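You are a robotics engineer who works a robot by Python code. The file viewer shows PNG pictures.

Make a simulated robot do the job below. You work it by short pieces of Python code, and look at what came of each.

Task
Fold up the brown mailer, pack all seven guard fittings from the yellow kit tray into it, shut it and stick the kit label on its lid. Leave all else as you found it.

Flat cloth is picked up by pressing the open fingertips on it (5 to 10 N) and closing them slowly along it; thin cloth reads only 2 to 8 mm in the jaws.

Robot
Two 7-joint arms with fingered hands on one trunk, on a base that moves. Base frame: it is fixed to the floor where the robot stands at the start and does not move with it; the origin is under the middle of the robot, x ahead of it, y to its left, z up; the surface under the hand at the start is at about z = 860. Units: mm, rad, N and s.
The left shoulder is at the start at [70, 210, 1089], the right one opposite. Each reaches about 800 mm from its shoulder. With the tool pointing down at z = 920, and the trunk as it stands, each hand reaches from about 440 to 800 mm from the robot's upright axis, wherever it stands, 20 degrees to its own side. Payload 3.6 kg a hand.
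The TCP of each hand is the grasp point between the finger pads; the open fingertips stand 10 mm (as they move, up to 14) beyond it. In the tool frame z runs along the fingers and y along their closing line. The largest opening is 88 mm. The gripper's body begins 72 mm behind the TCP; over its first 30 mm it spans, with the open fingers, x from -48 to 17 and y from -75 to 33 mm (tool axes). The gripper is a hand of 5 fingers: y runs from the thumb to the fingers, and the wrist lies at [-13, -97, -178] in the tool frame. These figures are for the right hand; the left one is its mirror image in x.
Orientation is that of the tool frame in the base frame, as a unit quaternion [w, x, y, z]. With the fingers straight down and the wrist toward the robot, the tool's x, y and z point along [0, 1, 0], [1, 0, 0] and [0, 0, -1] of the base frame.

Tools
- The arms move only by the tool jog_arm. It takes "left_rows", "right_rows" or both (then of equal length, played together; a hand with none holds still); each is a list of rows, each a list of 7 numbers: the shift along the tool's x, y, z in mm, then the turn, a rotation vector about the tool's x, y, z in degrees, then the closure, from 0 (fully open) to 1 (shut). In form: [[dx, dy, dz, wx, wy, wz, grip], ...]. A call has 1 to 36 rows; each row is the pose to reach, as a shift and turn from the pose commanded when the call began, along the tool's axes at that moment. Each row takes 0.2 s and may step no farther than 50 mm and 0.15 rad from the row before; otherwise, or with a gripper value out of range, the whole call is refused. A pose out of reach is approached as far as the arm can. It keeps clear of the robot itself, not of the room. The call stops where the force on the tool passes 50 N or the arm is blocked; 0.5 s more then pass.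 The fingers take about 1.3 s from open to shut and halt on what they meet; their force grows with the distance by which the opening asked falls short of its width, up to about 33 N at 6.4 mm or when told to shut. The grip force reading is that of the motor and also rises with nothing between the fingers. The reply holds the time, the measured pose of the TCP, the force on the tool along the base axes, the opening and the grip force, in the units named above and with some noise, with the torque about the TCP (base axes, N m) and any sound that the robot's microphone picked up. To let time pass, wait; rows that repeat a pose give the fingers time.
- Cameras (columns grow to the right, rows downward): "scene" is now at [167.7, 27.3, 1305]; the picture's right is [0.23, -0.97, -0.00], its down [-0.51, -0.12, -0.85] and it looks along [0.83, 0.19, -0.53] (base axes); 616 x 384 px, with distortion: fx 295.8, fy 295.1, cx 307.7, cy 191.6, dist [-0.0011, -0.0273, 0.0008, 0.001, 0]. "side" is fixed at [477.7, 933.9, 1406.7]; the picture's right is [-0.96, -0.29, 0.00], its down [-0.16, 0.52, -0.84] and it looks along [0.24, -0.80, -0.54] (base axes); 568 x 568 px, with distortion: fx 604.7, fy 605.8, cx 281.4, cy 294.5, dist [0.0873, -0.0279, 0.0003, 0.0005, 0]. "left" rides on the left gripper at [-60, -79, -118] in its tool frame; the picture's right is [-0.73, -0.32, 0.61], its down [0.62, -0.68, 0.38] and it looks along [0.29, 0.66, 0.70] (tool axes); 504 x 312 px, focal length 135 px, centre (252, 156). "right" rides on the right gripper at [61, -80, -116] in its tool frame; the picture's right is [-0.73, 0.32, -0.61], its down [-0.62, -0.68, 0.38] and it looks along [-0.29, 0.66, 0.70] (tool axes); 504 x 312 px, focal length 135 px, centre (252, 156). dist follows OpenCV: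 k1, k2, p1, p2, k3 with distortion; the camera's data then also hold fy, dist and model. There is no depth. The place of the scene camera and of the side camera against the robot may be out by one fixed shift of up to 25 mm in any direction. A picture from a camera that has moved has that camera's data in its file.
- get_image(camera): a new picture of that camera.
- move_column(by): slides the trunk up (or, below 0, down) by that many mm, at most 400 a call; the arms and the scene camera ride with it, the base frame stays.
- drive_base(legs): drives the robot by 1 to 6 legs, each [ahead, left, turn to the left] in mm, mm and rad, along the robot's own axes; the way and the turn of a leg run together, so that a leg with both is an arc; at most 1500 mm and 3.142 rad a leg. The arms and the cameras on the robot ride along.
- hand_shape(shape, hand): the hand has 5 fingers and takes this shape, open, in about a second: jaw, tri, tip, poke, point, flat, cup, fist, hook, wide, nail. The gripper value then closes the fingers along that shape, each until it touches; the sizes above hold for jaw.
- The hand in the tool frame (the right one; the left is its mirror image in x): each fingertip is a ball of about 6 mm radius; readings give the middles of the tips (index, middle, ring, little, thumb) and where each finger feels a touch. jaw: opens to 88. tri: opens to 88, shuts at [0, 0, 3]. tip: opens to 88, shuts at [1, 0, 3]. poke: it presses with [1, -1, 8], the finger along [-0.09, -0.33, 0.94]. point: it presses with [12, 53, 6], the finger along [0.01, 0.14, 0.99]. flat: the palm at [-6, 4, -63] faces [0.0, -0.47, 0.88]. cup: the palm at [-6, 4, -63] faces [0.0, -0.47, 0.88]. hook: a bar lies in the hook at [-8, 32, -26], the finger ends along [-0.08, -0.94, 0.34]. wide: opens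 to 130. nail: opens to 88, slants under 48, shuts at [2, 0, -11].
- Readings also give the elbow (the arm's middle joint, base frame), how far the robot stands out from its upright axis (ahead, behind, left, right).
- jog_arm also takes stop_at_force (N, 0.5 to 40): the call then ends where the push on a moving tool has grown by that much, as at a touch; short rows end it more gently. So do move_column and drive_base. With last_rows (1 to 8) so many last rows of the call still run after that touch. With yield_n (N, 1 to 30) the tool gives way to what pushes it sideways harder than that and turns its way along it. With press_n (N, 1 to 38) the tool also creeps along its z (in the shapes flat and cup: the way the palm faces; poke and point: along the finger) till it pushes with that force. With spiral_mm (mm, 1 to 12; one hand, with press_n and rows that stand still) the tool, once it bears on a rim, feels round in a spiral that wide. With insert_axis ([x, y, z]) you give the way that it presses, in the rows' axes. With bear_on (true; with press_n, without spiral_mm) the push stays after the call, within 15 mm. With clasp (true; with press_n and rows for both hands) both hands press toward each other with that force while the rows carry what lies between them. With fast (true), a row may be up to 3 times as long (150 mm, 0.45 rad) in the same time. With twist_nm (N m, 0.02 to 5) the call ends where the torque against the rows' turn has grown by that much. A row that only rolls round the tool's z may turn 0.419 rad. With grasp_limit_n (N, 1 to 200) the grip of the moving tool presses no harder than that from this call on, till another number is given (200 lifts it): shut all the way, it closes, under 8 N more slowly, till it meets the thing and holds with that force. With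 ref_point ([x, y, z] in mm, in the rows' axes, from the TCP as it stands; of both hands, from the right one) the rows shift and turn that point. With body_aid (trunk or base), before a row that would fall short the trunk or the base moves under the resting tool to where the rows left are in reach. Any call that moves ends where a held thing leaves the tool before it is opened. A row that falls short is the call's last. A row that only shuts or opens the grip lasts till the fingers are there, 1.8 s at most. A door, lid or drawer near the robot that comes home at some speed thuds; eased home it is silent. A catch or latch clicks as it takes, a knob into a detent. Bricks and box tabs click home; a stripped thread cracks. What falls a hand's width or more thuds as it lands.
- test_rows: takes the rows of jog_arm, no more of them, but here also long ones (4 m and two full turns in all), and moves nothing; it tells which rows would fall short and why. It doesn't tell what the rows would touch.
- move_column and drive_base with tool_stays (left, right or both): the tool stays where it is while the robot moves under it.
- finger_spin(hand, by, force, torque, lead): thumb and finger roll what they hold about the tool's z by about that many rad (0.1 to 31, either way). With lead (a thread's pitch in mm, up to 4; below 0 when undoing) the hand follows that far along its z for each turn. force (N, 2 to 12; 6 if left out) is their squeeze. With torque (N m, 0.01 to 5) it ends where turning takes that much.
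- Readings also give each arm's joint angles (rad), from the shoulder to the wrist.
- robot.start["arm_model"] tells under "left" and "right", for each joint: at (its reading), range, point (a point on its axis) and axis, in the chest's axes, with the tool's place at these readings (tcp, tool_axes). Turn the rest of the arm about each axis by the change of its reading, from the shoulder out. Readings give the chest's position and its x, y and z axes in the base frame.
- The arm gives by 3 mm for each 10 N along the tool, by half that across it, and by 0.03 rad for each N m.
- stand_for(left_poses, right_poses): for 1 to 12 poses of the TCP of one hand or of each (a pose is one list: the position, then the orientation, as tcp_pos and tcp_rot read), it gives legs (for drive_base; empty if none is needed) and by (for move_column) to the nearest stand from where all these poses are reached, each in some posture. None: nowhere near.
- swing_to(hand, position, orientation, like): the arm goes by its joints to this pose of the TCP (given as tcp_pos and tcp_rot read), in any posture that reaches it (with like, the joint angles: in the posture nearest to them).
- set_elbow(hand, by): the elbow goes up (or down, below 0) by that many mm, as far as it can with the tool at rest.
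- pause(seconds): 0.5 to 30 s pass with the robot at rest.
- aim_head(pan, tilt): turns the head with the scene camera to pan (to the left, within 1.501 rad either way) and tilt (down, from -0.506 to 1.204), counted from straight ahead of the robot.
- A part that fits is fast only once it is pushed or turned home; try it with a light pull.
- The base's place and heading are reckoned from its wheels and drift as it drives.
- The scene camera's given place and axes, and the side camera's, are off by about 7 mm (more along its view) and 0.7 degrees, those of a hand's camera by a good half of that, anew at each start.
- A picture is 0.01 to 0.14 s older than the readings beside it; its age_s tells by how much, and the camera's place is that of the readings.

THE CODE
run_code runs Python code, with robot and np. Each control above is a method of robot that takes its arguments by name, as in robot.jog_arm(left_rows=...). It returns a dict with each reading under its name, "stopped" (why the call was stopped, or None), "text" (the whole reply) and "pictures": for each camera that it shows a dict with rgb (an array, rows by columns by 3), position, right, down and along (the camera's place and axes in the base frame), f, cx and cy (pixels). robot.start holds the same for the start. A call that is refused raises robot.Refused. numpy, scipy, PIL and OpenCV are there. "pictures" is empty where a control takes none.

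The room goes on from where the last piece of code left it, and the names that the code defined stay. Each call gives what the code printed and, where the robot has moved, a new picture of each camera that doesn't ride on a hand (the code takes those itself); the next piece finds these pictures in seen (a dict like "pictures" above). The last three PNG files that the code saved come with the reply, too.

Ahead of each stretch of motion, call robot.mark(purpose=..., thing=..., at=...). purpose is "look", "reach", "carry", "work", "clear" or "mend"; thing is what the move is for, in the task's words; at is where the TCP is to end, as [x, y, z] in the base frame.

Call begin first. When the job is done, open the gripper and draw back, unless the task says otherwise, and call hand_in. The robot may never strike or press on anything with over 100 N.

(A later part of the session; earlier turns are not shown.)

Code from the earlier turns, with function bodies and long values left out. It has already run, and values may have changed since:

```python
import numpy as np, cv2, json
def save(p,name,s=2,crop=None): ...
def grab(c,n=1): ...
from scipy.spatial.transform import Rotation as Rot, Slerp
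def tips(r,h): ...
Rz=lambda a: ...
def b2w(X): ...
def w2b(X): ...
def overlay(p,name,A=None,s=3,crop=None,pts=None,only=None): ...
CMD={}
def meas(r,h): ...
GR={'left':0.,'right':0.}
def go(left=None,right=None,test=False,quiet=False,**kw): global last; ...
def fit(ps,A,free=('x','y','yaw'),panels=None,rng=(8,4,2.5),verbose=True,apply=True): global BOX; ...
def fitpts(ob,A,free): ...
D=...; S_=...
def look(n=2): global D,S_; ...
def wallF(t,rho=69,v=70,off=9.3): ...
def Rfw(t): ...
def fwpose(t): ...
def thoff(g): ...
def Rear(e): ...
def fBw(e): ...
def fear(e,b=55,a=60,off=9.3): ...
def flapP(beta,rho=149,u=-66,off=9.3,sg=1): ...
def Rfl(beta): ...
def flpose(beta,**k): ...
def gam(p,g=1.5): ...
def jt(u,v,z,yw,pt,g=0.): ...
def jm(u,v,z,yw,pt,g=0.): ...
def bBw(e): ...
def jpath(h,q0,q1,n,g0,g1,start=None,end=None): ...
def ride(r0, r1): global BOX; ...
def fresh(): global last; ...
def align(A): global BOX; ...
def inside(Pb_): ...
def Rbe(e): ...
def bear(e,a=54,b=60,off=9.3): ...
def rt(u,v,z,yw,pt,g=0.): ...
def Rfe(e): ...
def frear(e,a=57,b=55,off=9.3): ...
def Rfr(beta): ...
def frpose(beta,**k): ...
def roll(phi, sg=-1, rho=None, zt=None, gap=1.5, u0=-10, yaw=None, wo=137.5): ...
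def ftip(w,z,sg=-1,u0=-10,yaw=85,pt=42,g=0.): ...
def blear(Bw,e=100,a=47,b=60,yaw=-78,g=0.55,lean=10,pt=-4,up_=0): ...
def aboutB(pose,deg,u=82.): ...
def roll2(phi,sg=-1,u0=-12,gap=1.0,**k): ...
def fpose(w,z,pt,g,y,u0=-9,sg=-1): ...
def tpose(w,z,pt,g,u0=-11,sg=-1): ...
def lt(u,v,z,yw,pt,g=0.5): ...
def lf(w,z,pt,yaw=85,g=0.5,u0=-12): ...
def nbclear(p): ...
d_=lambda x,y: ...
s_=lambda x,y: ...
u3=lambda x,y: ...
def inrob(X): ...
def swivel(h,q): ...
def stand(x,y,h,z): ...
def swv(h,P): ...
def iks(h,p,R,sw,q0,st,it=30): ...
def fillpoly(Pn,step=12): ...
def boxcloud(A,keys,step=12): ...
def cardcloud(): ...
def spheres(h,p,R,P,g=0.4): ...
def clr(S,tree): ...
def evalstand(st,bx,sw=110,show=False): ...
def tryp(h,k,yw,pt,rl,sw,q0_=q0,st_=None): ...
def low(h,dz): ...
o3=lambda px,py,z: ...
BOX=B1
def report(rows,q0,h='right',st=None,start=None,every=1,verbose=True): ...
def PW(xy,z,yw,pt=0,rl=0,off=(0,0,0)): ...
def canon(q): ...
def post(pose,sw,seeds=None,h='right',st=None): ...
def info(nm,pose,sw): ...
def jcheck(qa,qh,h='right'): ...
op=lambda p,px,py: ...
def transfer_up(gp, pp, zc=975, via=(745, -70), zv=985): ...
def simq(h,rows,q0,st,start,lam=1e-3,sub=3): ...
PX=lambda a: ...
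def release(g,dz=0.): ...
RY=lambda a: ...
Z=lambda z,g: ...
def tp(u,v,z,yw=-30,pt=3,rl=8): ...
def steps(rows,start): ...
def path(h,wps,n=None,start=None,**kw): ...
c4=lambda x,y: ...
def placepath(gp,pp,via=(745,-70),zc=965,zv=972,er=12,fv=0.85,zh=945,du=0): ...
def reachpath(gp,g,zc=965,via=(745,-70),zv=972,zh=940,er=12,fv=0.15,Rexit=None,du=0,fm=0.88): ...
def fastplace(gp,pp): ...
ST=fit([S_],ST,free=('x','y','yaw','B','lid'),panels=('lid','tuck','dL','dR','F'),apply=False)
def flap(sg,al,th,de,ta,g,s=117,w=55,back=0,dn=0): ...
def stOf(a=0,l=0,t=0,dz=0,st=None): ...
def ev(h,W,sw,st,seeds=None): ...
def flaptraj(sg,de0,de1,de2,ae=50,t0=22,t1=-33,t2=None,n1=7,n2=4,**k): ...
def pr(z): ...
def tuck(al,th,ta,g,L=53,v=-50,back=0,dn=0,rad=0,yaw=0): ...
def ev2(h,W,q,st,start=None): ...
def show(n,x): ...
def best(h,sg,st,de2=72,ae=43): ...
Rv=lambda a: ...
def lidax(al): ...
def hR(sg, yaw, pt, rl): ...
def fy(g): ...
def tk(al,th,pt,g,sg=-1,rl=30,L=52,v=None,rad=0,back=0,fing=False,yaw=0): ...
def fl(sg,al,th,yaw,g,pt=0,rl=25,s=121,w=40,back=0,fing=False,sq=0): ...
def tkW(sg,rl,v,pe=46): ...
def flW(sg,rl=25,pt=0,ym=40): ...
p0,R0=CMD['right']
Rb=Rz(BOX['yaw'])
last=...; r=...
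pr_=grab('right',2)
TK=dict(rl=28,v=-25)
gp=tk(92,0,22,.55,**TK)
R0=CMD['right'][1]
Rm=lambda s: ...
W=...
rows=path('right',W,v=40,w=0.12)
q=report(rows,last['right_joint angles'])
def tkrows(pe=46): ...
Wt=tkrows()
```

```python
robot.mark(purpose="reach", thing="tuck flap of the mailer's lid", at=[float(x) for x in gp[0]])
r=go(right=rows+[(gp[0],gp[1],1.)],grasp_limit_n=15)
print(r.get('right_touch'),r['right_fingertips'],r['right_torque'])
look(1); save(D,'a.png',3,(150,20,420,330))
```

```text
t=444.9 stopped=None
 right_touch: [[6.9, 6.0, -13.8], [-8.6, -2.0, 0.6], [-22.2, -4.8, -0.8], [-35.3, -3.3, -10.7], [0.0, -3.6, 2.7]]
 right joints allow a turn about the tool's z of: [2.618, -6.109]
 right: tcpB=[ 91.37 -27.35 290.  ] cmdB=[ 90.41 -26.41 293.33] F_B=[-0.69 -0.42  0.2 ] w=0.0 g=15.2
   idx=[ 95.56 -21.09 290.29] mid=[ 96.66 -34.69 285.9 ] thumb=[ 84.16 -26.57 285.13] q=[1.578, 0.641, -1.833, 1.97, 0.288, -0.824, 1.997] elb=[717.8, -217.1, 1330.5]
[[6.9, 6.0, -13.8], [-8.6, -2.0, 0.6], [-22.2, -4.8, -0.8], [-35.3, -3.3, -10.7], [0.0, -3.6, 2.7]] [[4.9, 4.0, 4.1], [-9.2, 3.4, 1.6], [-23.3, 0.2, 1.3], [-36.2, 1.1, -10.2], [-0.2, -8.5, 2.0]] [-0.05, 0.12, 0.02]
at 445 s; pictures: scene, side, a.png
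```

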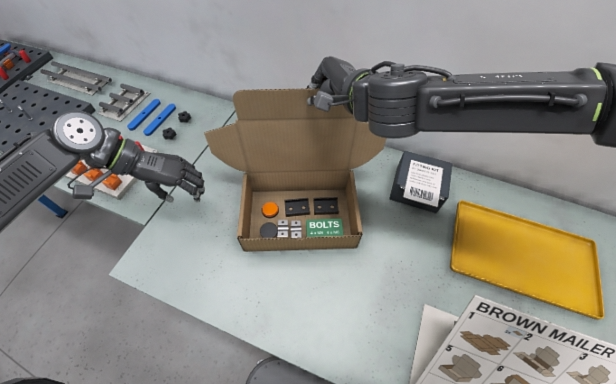

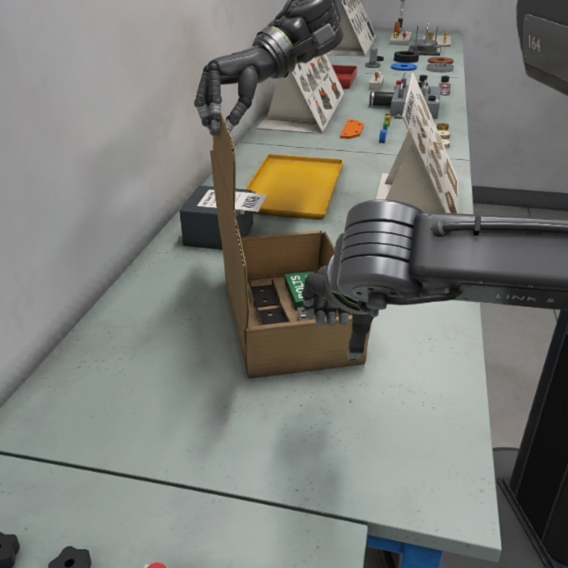

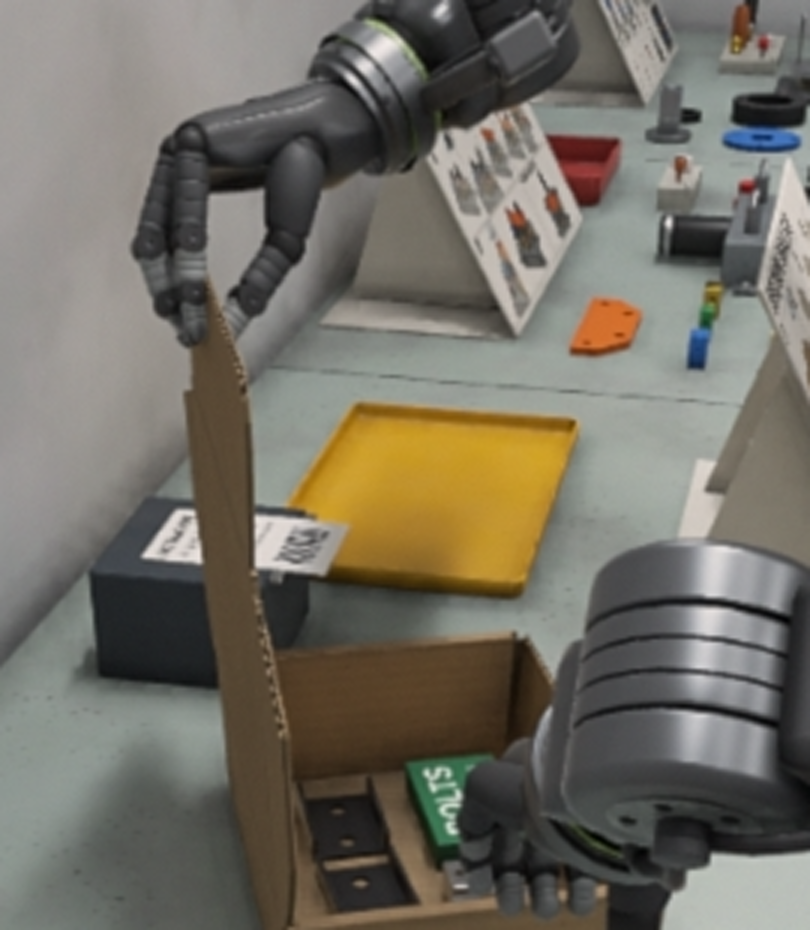

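```python
Wt=[tk(91,th,np.interp(th,[0,25,75],[22,41,46]),1,rad=np.interp(th,[0,15,40,75],[0,1.5,1.5,0]),**TK) for th in (4,11,19,28,38,48,57,66,75)]
Wt+=[tk(91,th,46,g,fing=True,**TK) for th,g in((82,.86),(89,.72),(96,.58),(102,.5),(106,.5),(108,.5))]
robot.mark(purpose="work", thing="tuck flap of the mailer's lid", at=[float(x) for x in Wt[-1][0]])
r=go(right=Wt)
print(r.get('right_touch'),r['right_fingertips'],r['right_torque'],r.get('heard'))
look(2); save(D,'a.png',3,(150,20,420,400)); save(S_,'b.png',4,(190,70,420,270))
```

```text
t=448.8 stopped=None
 right_touch: [-, [-12.5, 31.2, 10.7], [-24.4, 33.2, 5.3], -, -]
 right joints allow a turn about the tool's z of: [1.222, -2.443]
 right: tcpB=[ 11.95 -28.26 217.  ] cmdB=[ 13.52 -26.41 212.64] F_B=[-0.87 -1.8   6.9 ] w=46.3 g=0.1
   idx=[ 31.69 -21.73 236.75] mid=[ 39.37 -34.31 234.92] thumb=[ -6.65 -27.34 194.53] q=[1.134, 0.674, -1.908, 2.091, -0.723, -1.148, 2.231] elb=[686.5, -240.0, 1218.9]
[None, [-12.5, 31.2, 10.7], [-24.4, 33.2, 5.3], None, None] [[5.5, 27.9, 3.7], [-8.8, 31.9, 3.8], [-21.8, 32.4, -2.0], [-35.1, 29.9, -10.1], [-0.2, -29.1, 2.2]] [0.06, -0.25, -0.05] None
at 449 s; pictures: scene, side, a.png, b.png
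```

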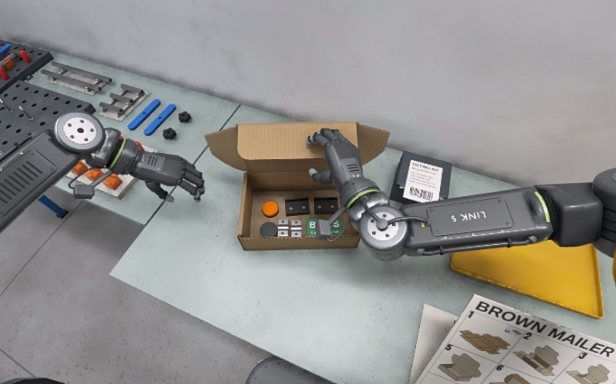

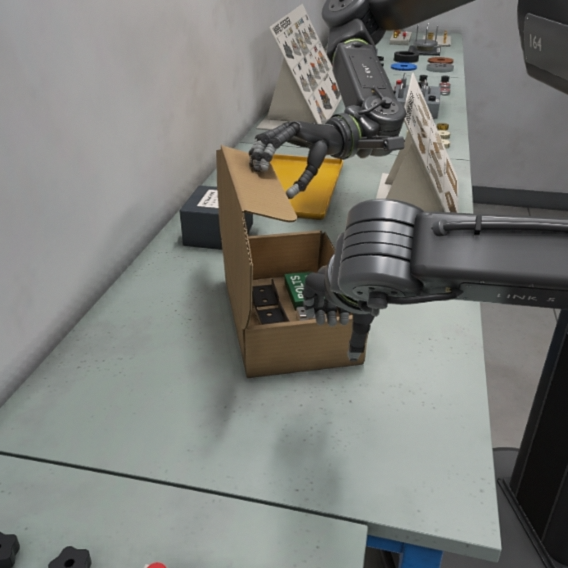

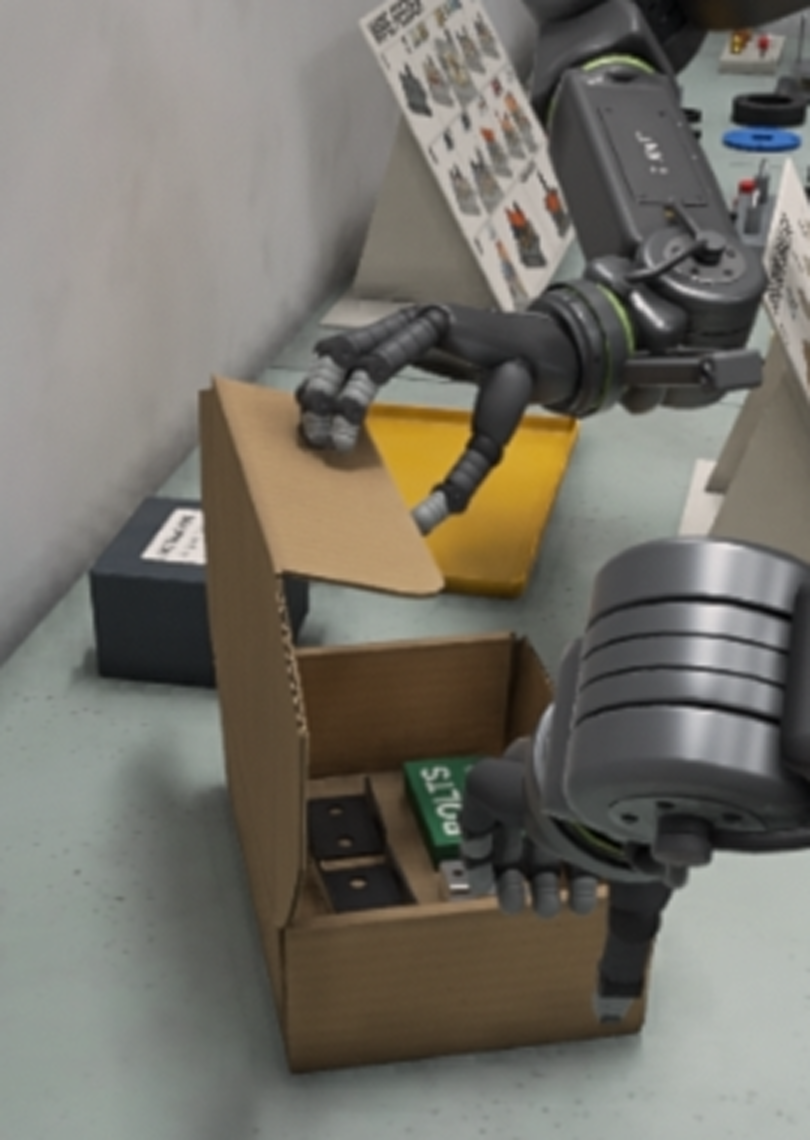

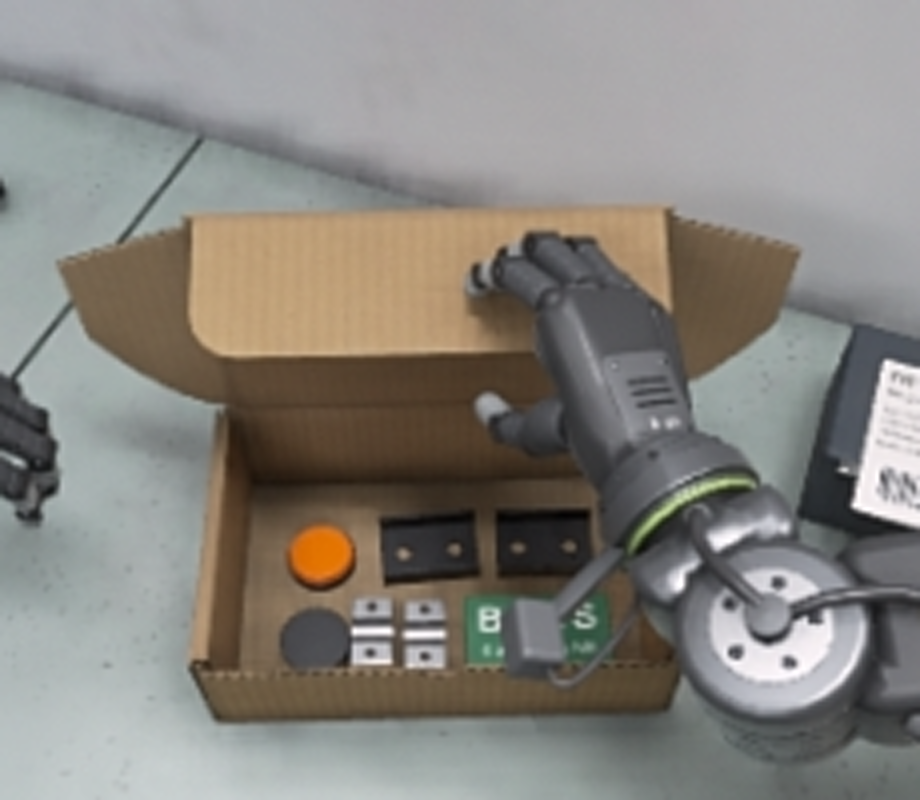

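```python
A=fit([S_],{**ST,'B':88.5,'lid':2,'tuck':104},free=('x','y','yaw','lid'),panels=('dL','dR','F','lid'))
A=fitpts([(D,'tuck',1,np.array([150+425/3,20+597/3])),(D,'tuck',3,np.array([150+441/3,20+580/3])),(D,'tuck',0,np.array([150+281/3,20+572/3])),(D,'tuck',7,np.array([150+215/3,20+377/3]))],A,('lid','tuck'))
print(BOX)
overlay(S_,'a.png',A,s=4,crop=(190,70,410,270),only=('lid','tuck','dL','dR','F'))
overlay(D,'b.png',A,s=4,crop=(190,120,400,390),only=('lid','tuck','dL','dR','F','oL'))
```

```text
fit {'x': 1.5, 'y': 0.1, 'yaw': -0.5, 'lid': 3.8} n [133] mad 0.18
{'lid': 2.7, 'tuck': 103.1} 0.99
{'o': array([677.76, 202.96, 863.  ]), 'yaw': np.float64(0.4900714112318463)}
at 449 s; pictures: a.png, b.png
```

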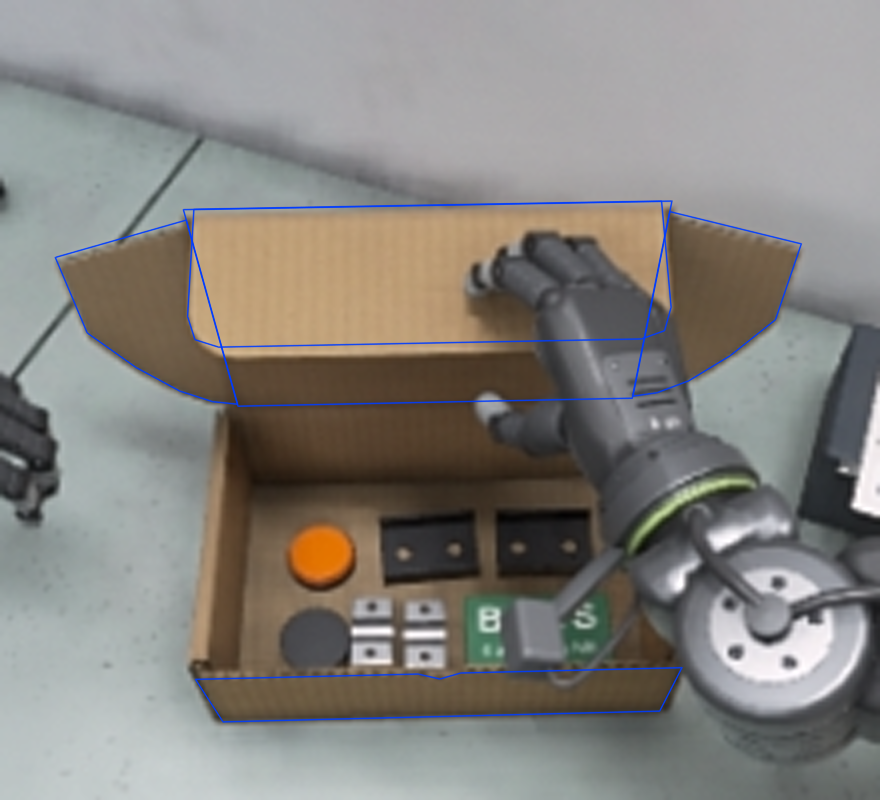

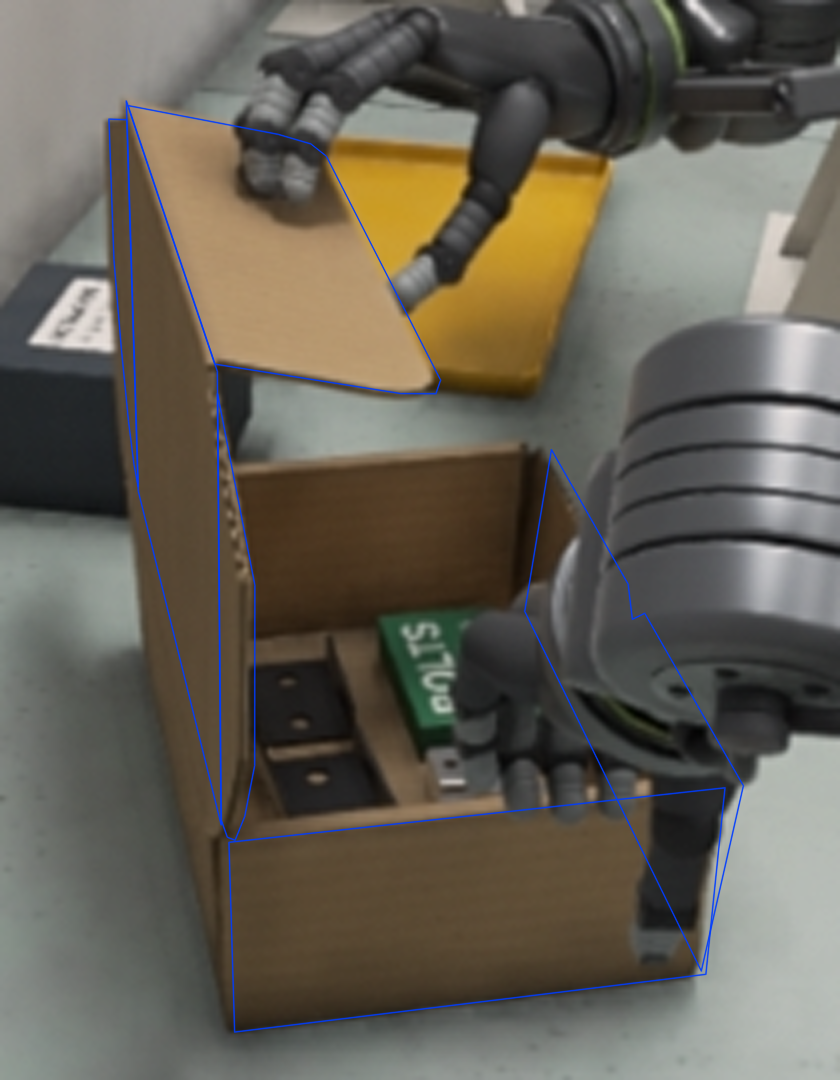

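```python
ST={**ST,'B':88.5,'lid':0.5,'tuck':56}
LIDC=boxcloud(ST,('lid','tuck','dL','dR'),step=8)
FK=dict(pt=6,rl=29)
def mixR(R0,R1): return lambda s:R0@Rot.from_rotvec(Rot.from_matrix(R0.T@R1).as_rotvec()*s).as_matrix()
gR=fl(-1,91,0,0,.55,**FK); gL=fl(1,91,0,0,.55,**FK)
p0,R0=CMD['right']; Rm=mixR(R0,gR[1])
WR=[(b2w([6,-28,250]),Rm(.05),.5),(b2w([4,-45,288]),Rm(.2),.5),(b2w([22,-125,296]),Rm(.6),.5),(b2w([62,-178,268]),Rm(.95),.5),fl(-1,91,0,0,.5,back=30,**FK),gR]
p0,R0=CMD['left']; Rm=mixR(R0,gL[1])
WL=[(b2w([-5,236,190]),Rm(.3),.5),(b2w([28,215,255]),Rm(.72),.5),(b2w([66,184,262]),Rm(.97),.5),fl(1,91,0,0,.5,back=30,**FK),gL]
n=max(len(path('right',WR,v=40,w=.125)),len(path('left',WL,v=40,w=.125)))
rR=path('right',WR,n=n,v=40,w=.125); rL=path('left',WL,n=n,v=40,w=.125); print(n,len(rR),len(rL))
qR=report(rR,last['right_joint angles'],every=2); qL=report(rL,last['left_joint angles'],h='left',every=2)
def flrows(sg):
    return [fl(sg,91,th,np.interp(th,[0,16,52],[0,22,32]),1,sq=np.interp(th,[0,10,35,52],[0,1.5,1.5,0.5]),**FK) for th in (3,8,15,23,32,42,52)]
report(flrows(-1),qR,start=gR[:2],every=3); report(flrows(1),qL,h='left',start=gL[:2],every=3); print(steps(flrows(1),gL[:2]))
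```

```text
17 17 17
0 [ 699.  185. 1083.] [ 1.13  0.67 -1.88  2.1  -0.68 -1.14  2.2 ] e0 sw90 card51(10) lid1(21) wall131(16) disp198 dq0.04 d348
2 [ 696.  180. 1120.] [ 1.19  0.72 -1.82  2.22 -0.52 -1.14  2.1 ] e0 sw89 card74(11) lid-6(23) wall168(24) disp230 dq0.10 d319
4 [ 704.  161. 1152.] [ 1.3   0.82 -1.77  2.32 -0.25 -1.09  2.04] e0 sw90 card109(11) lid19(23) wall199(24) disp248 dq0.12 d292
6 [ 728.  130. 1157.] [ 1.4   0.96 -1.76  2.33 -0.01 -0.93  1.99] e0 sw93 card133(12) lid21(23) wall199(24) disp235 dq0.12 d290
8 [ 758.  102. 1159.] [ 1.53  1.06 -1.8   2.27  0.27 -0.75  1.88] e0 sw96 card162(12) lid33(23) wall203(24) disp223 dq0.15 d307
10 [ 793.   82. 1148.] [ 1.65  1.08 -1.89  2.12  0.58 -0.58  1.69] e0 sw100 card190(12) lid48(24) wall199(24) disp206 dq0.16 d344
12 [ 821.   76. 1125.] [ 1.71  1.02 -1.99  1.95  0.85 -0.48  1.5 ] e0 sw104 card198(3) lid49(23) wall184(24) disp184 dq0.11 d383
14 [ 832.   92. 1086.] [ 1.6   0.93 -1.97  1.83  0.82 -0.43  1.52] e0 sw105 card187(3) lid19(23) wall145(24) disp148 dq0.06 d411
16 [ 828.  104. 1066.] [ 1.51  0.9  -1.92  1.8   0.72 -0.44  1.57] e0 sw103 card177(3) lid11(23) wall123(24) disp132 dq0.03 d417
=> emax 0.0 card 51 lid -6 wall 123 disp 132 dqmax 0.17 margin 0.18 d 289-417 sw_end 103 [ 1.51  0.9  -1.92  1.8   0.72 -0.44  1.57]
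0 [ 555.  403. 1000.] [ 0.55  1.02 -0.72  1.61  1.83 -1.21 -1.27] e0 sw74 card473(0) lid63(21) wall95(23) disp404 dq0.02 d456
2 [ 557.  407. 1026.] [ 0.55  1.1  -0.71  1.68  1.89 -1.1  -1.09] e0 sw77 card473(0) lid57(21) wall117(23) disp415 dq0.11 d443
4 [ 562.  409. 1053.] [ 0.54  1.18 -0.71  1.76  1.92 -0.97 -0.85] e0 sw80 card473(0) lid56(21) wall140(23) disp424 dq0.12 d427
6 [ 571.  408. 1080.] [ 0.56  1.25 -0.72  1.84  1.89 -0.83 -0.57] e0 sw82 card473(0) lid61(23) wall163(23) disp433 dq0.15 d408
8 [ 585.  407. 1105.] [ 0.61  1.28 -0.74  1.92  1.76 -0.74 -0.2 ] e0 sw83 card473(0) lid60(23) wall184(23) disp440 dq0.19 d392
10 [ 603.  406. 1119.] [ 0.65  1.27 -0.77  1.97  1.52 -0.69  0.23] e0 sw82 card473(0) lid59(23) wall194(23) disp442 dq0.22 d379
12 [ 629.  400. 1124.] [ 0.69  1.2  -0.78  2.    1.21 -0.75  0.69] e0 sw78 card473(0) lid53(23) wall191(24) disp436 dq0.23 d372
14 [ 665.  395. 1103.] [ 0.7   1.05 -0.8   1.94  0.96 -0.82  0.97] e0 sw72 card472(19) lid31(23) wall163(24) disp408 dq0.11 d386
16 [ 679.  383. 1066.] [ 0.66  0.97 -0.84  1.88  0.84 -0.78  1.01] e0 sw71 card451(19) lid11(23) wall123(24) disp378 dq0.04 d400
=> emax 0.0 card 451 lid 11 wall 95 disp 378 dqmax 0.24 margin 0.20 d 372-456 sw_end 71 [ 0.66  0.97 -0.84  1.88  0.84 -0.78  1.01]
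0 [ 826.  103. 1066.] [ 1.46  0.91 -1.85  1.84  0.62 -0.54  1.68] e0 sw101 card171(3) lid-10(23) wall124(23) disp137 dq0.11 d408
3 [ 811.  100. 1066.] [ 1.34  0.86 -1.73  2.    0.38 -1.    2.09] e0 sw94 card144(11) lid2(23) wall123(24) disp136 dq0.09 d372
6 [ 792.  103. 1066.] [ 1.32  0.8  -1.73  2.07  0.33 -1.23  2.24] e0 sw92 card133(11) lid15(21) wall121(24) disp137 dq0.08 d356
=> emax 0.0 card 133 lid -10 wall 121 disp 136 dqmax 0.22 margin 0.18 d 356-408 sw_end 92 [ 1.32  0.8  -1.73  2.07  0.33 -1.23  2.24]
0 [ 677.  382. 1066.] [ 0.63  0.96 -0.82  1.92  0.73 -0.83  1.14] e0 sw70 card444(19) lid-10(23) wall124(23) disp380 dq0.13 d391
3 [ 667.  371. 1066.] [ 0.54  0.86 -0.78  2.08  0.32 -1.18  1.59] e0 sw63 card411(19) lid2(23) wall123(24) disp372 dq0.07 d354
6 [ 658.  354. 1066.] [ 0.54  0.8  -0.82  2.15  0.18 -1.37  1.74] e0 sw60 card387(19) lid15(21) wall121(24) disp359 dq0.07 d337
=> emax 0.0 card 387 lid -10 wall 121 disp 359 dqmax 0.20 margin 0.04 d 337-391 sw_end 60 [ 0.54  0.8  -0.82  2.15  0.18 -1.37  1.74]
(np.float64(6.804229653178782), 0.16798794050445415)
at 449 s; pictures: none, as the robot has not moved
```

```python
Rm=mixR(CMD['right'][1],gR[1])
WR[0]=(b2w([6,-26,250]),Rm(.03),.5); WR[1]=(b2w([3,-36,290]),Rm(.15),.5)
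rR=path('right',WR,n=17,v=40,w=.125); rL=path('left',WL,n=17,v=40,w=.125); print(len(rR),len(rL))
robot.mark(purpose="reach", thing="dust flaps of the mailer's lid", at=[float(x) for x in gR[0]])
r=go(left=rL,right=rR,grasp_limit_n=14)
print(r.get('right_touch'),r.get('left_touch'),r.get('heard'))
look(2); 
A=fit([S_],ST,free=('x','y','yaw','lid','tuck'),panels=('dL','dR','F','tuck'),apply=False)
overlay(S_,'a.png',A,s=4,crop=(170,60,440,270),only=('lid','tuck','dL','dR','F'))
overlay(D,'b.png',A,s=3,crop=(150,40,420,400),only=('lid','tuck','dL','dR','F','oL'))
```

```text
17 17
t=453.6 stopped=None
 left joints allow a turn about the tool's z of: [0.349, -2.618]
 right joints allow a turn about the tool's z of: [2.443, -1.92]
 left: tcpB=[ 82.89 157.   203.5 ] cmdB=[ 85.84 158.45 202.59] F_B=[ 0.38  0.71 -0.2 ] w=39.8 g=0.0
   idx=[109.53 151.56 205.85] mid=[108.91 164.32 199.51] thumb=[ 56.16 155.5  198.68] q=[0.572, 0.932, -0.721, 1.911, 0.812, -0.843, 0.983] elb=[242.6, 461.1, 1183.1]
 right: tcpB=[  86.75 -160.6   202.6 ] cmdB=[  85.84 -158.45  202.59] F_B=[-0.28 -0.53  0.4 ] w=38.9 g=0.0
   idx=[ 111.49 -154.96  204.42] mid=[ 113.84 -166.61  196.58] thumb=[  59.92 -159.26  197.7 ] q=[1.576, 0.892, -2.007, 1.812, 0.675, -0.403, 1.66] elb=[698.2, -293.1, 1324.6]
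None None None
fit {'x': 0.2, 'y': -0.6, 'yaw': 0.1, 'lid': 0.7, 'tuck': 54.7} n [125] mad 0.16
at 454 s; pictures: scene, side, a.png, b.png
```

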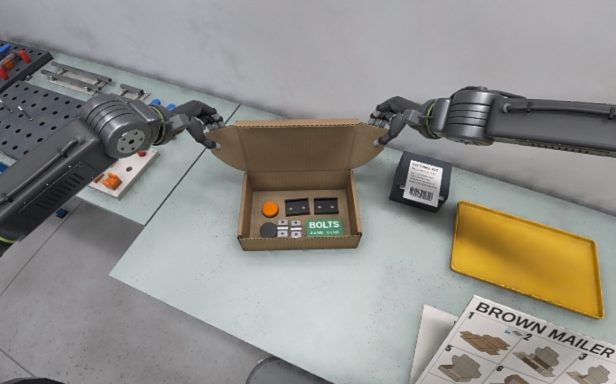

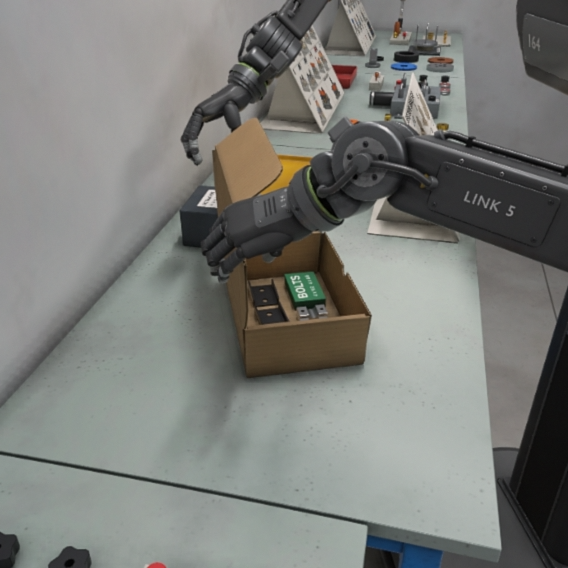

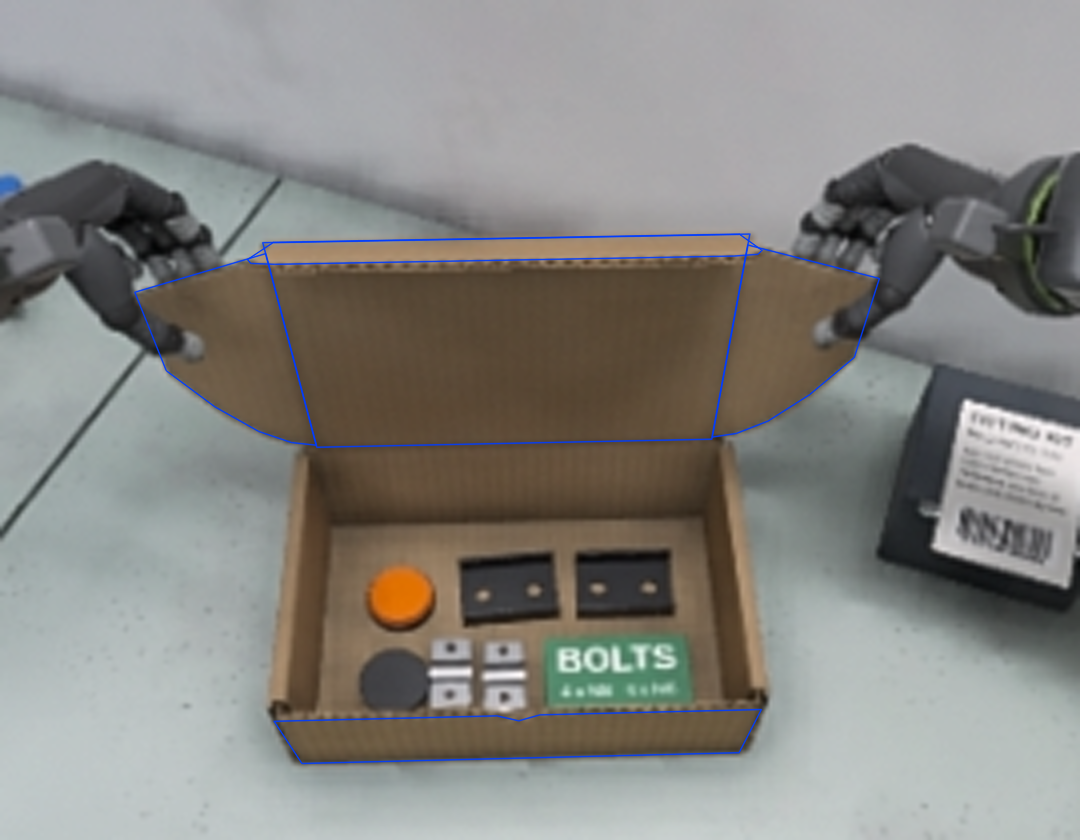

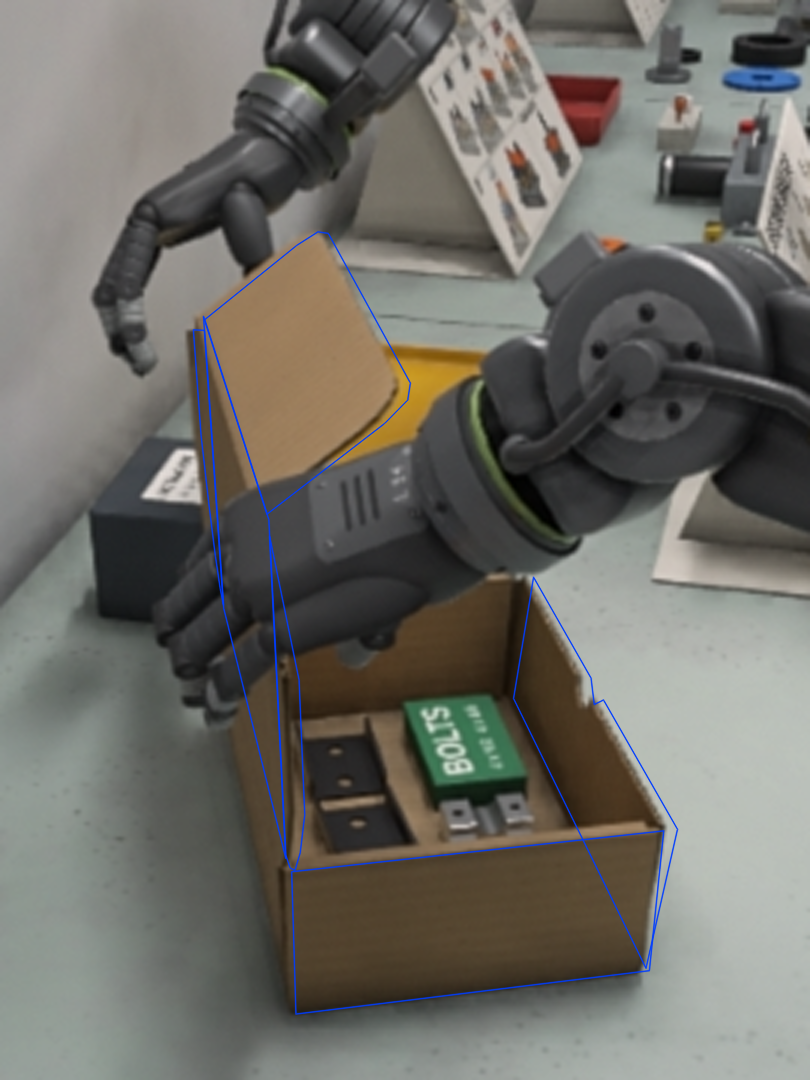

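```python
def flrows(sg):
    return [fl(sg,91,0,0,1,**FK)]+[fl(sg,91,th,np.interp(th,[0,19,52],[0,22,31]),1,sq=np.interp(th,[0,10,35,52],[0,1.5,1.5,0.5]),**FK) for th in (3,8,14,21,30,40,48,52)]
print(steps(flrows(1),gL[:2]))
robot.mark(purpose="work", thing="dust flaps of the mailer's lid", at=[float(x) for x in flrows(-1)[-1][0]])
r=go(left=flrows(1),right=flrows(-1),grasp_limit_n=14)
print(r.get('right_touch'),r.get('left_touch'),r.get('heard'))
look(2); 
A=fit([S_],{**ST,'dL':52,'dR':52},free=('x','y','yaw','lid','tuck'),panels=('F','tuck'),apply=False)
overlay(S_,'a.png',A,s=4,crop=(170,60,440,270),only=('lid','tuck','dL','dR','F'))
overlay(D,'b.png',A,s=3,crop=(150,40,420,400),only=('lid','tuck','dL','dR','F','oL'))
```

```text
(np.float64(6.878286012557624), 0.12125445329644818)
t=457.5 stopped=None
 left_touch: [[-6.1, 5.4, 3.1], [8.2, -0.7, 3.6], -, -, [0.3, -1.7, 0.6]]
 right_touch: [[6.3, 2.6, 3.8], [-7.6, 0.3, 2.8], [-22.0, -2.7, 0.0], -, [-0.2, -1.1, 1.6]]
 left joints allow a turn about the tool's z of: [1.222, 0.0]
 right joints allow a turn about the tool's z of: [1.047, -6.283]
 left: tcpB=[ 51.37 144.23 202.8 ] cmdB=[ 53.61 142.23 203.14] F_B=[-0.32  4.93  0.4 ] w=1.1 g=14.1
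   idx=[ 61.75 143.54 203.41] mid=[ 50.33 151.3  196.57] thumb=[ 48.31 139.2  201.07] q=[0.424, 0.726, -0.675, 2.178, 0.147, -1.403, 1.62] elb=[256.3, 419.8, 1121.3]
 right: tcpB=[  55.46 -146.17  201.3 ] cmdB=[  53.61 -142.23  203.14] F_B=[ 0.12 -5.73  0.1 ] w=0.0 g=13.8
   idx=[  64.54 -142.05  200.63] mid=[  56.18 -154.34  195.12] thumb=[  52.04 -141.88  199.63] q=[1.374, 0.82, -1.789, 2.086, 0.34, -1.203, 2.267] elb=[698.6, -272.2, 1281.1]
[[6.3, 2.6, 3.8], [-7.6, 0.3, 2.8], [-22.0, -2.7, 0.0], None, [-0.2, -1.1, 1.6]] [[-6.1, 5.4, 3.1], [8.2, -0.7, 3.6], None, None, [0.3, -1.7, 0.6]] None
fit {'x': -4.6, 'y': 3.9, 'yaw': -1.1, 'lid': -0.5, 'tuck': 55.1} n [92] mad 0.16
at 457 s; pictures: scene, side, a.png, b.png
```

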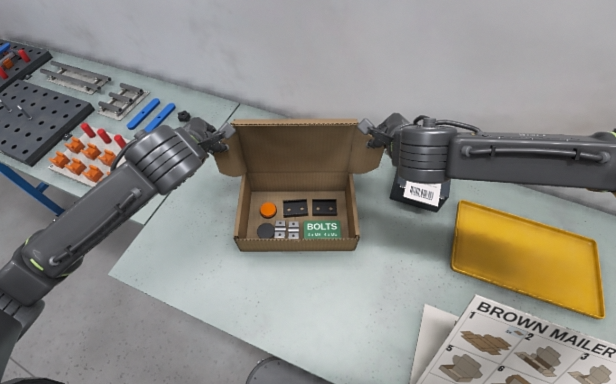

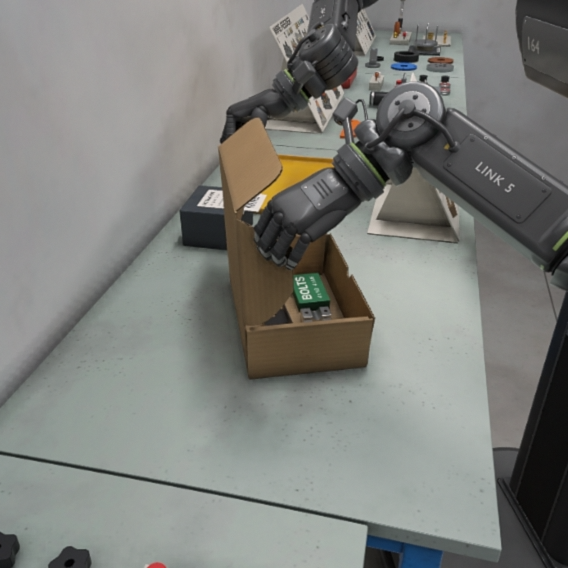

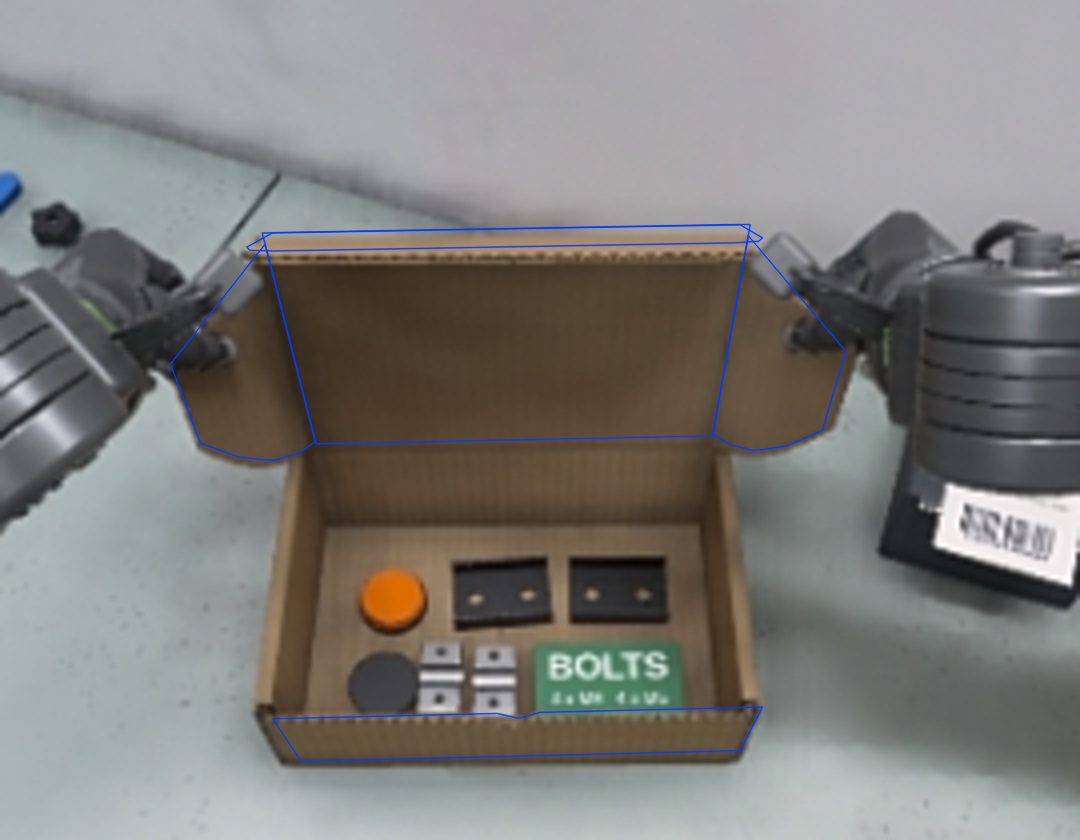

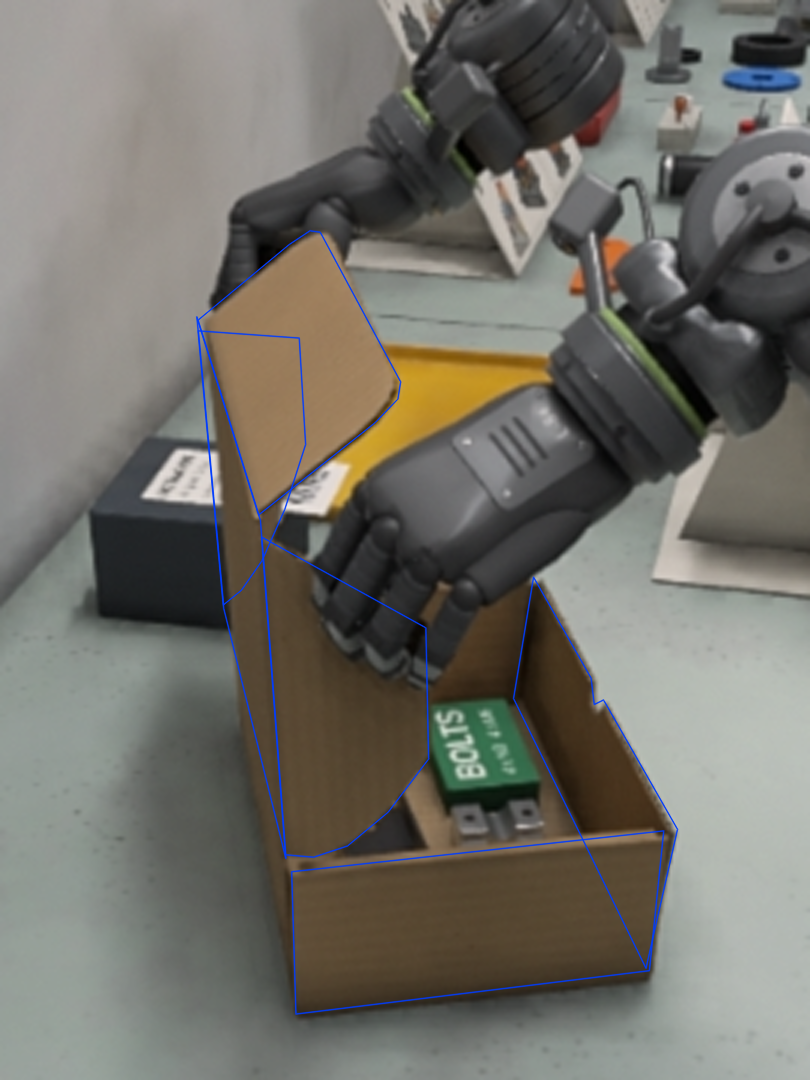

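```python
A=fit([S_],{**ST,'dL':50,'dR':50,'F':85},free=('x','y','yaw','lid','dL','dR'),panels=('F','tuck','dL','dR'))
overlay(S_,'a.png',A,s=4,crop=(170,60,440,270),only=('lid','tuck','dL','dR','F'))
overlay(D,'b.png',A,s=3,crop=(150,40,420,400),only=('lid','tuck','dL','dR','F','oL'))
for h,sg in(('left',1),('right',-1)):
    p,R=meas(last,h); T=w2b(tips(last,h)); print(h,'cmd',w2b(CMD[h][0]).round(1),'meas',w2b(p).round(1),'idx',T[0].round(1),'thumb',T[4].round(1))
    d=(T[0]+T[4])/2-[85,sg*117,0]; print('  angle',np.degrees(np.arctan2(-d[0],sg*d[1])).round(1),'w',np.hypot(*d[:2]).round(1))
```

```text
fit {'x': -4.5, 'y': 4.0, 'yaw': -1.0, 'lid': -0.5, 'dL': 57.3, 'dR': 42.2} n [124] mad 0.18
left cmd [ 55.6 139.3 203.1] meas [ 53.3 141.2 202.8] idx [ 63.7 140.7 203.4] thumb [ 50.3 136.1 201.1]
  angle 52.6 w 35.2
right cmd [  60.7 -145.2  203.1] meas [  62.6 -149.1  201.3] idx [  71.6 -144.8  200.6] thumb [  59.1 -144.8  199.6]
  angle 35.2 w 34.0
at 457 s; pictures: a.png, b.png
```

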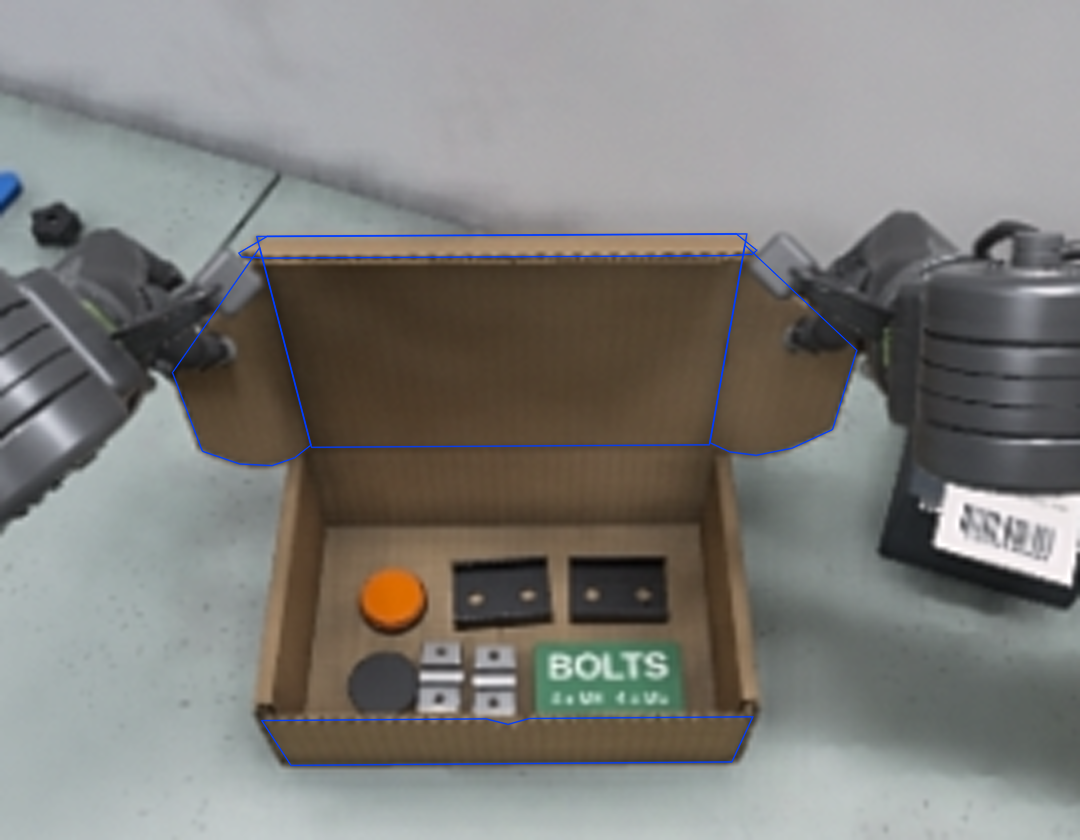

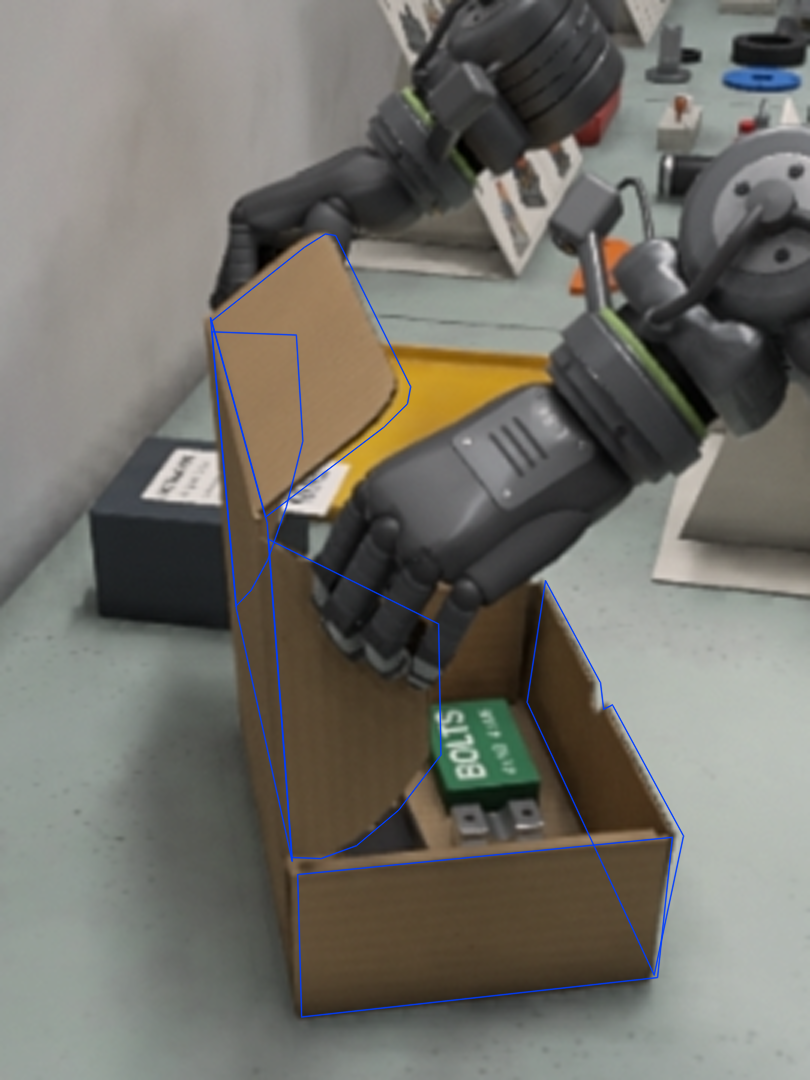

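```python
def fl2(sg):
    t0=57 if sg>0 else 45
    W=[fl(sg,92.5,t0+(65-t0)*f,31-2*f,1,sq=1+f,pt=6,rl=29+2*f) for f in (.2,.6,1)]
    W+=[fl(sg,92.3,th,yw,g,w=33,s=123,fing=True,sq=3,pt=6,rl=31) for th,yw,g in((71,27,.86),(77,23,.72),(83,18,.58),(89,12,.5),(94,6,.5),(97,2,.5),(98,1,.5))]
    return W
for h,sg in(('left',1),('right',-1)): print(steps(fl2(sg),CMD[h])); report(fl2(sg),last[h+'_joint angles'],h=h,verbose=False); print([w2b(x[0]).round().tolist() for x in fl2(sg)])
robot.mark(purpose="work", thing="dust flaps of the mailer's lid", at=[float(x) for x in fl2(-1)[-1][0]])
r=go(left=fl2(1),right=fl2(-1))
print(r.get('right_touch'),r.get('left_touch'),r.get('heard'))
look(2); B_old=dict(BOX)
A=fit([S_],{**A,'dL':97,'dR':97},free=('x','y','yaw','lid'),panels=('F','tuck'))
overlay(S_,'a.png',A,s=4,crop=(170,60,440,270),only=('lid','tuck','dL','dR','F'))
overlay(D,'b.png',A,s=3,crop=(150,40,420,400),only=('lid','tuck','dL','dR','F','oL'))
```

```text
(np.float64(8.654249357241945), 0.10471975511965977)
=> emax 0.0 card 379 lid 13 wall 115 disp 341 dqmax 0.12 margin 0.05 d 322-341 sw_end 70 [ 0.5   1.   -0.78  2.13  0.65 -0.85  1.23]
[[54.0, 138.0, 204.0], [53.0, 135.0, 204.0], [52.0, 133.0, 204.0], [47.0, 132.0, 202.0], [39.0, 127.0, 201.0], [32.0, 123.0, 201.0], [28.0, 122.0, 200.0], [27.0, 122.0, 200.0], [27.0, 122.0, 200.0], [27.0, 122.0, 200.0]]
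(np.float64(8.654249357241882), 0.10471975511965972)
=> emax 0.0 card 123 lid 12 wall 115 disp 138 dqmax 0.14 margin 0.19 d 335-351 sw_end 102 [ 1.49  0.94 -1.94  2.09  0.38 -0.64  1.96]
[[58.0, -143.0, 204.0], [55.0, -138.0, 204.0], [52.0, -133.0, 204.0], [47.0, -132.0, 202.0], [39.0, -127.0, 201.0], [32.0, -123.0, 201.0], [28.0, -122.0, 200.0], [27.0, -122.0, 200.0], [27.0, -122.0, 200.0], [27.0, -122.0, 200.0]]
t=460.1 stopped=None
 left_touch: [[-10.1, 30.9, 7.9], -, -, -, -]
 right_touch: [[7.2, 33.8, 8.4], -, -, -, -]
 left joints allow a turn about the tool's z of: [0.524, -2.793]
 right joints allow a turn about the tool's z of: [2.793, -6.283]
 left: tcpB=[ 25.64 120.88 203.6 ] cmdB=[ 27.3  122.18 200.32] F_B=[-0.78  3.09 -0.8 ] w=44.3 g=0.0
   idx=[ 54.86 114.7  207.55] mid=[ 53.75 128.43 199.45] thumb=[ -3.41 119.21 198.16] q=[0.44, 0.974, -0.719, 2.149, 0.623, -0.876, 1.21] elb=[215.9, 454.9, 1175.9]
 right: tcpB=[  28.85 -126.77  200.3 ] cmdB=[  27.3  -122.18  200.32] F_B=[ 1.48 -4.8   1.  ] w=46.2 g=0.1
   idx=[  62.15 -122.37  204.04] mid=[  56.98 -133.76  196.4 ] thumb=[   0.64 -124.83  195.49] q=[1.447, 0.946, -1.911, 2.087, 0.367, -0.646, 1.946] elb=[688.9, -310.8, 1307.2]
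[[7.2, 33.8, 8.4], None, None, None, None] [[-10.1, 30.9, 7.9], None, None, None, None] None
fit {'x': -2.5, 'y': 12.7, 'yaw': -2.3, 'lid': 2.3} n [92] mad 0.17
at 460 s; pictures: scene, side, a.png, b.png
```

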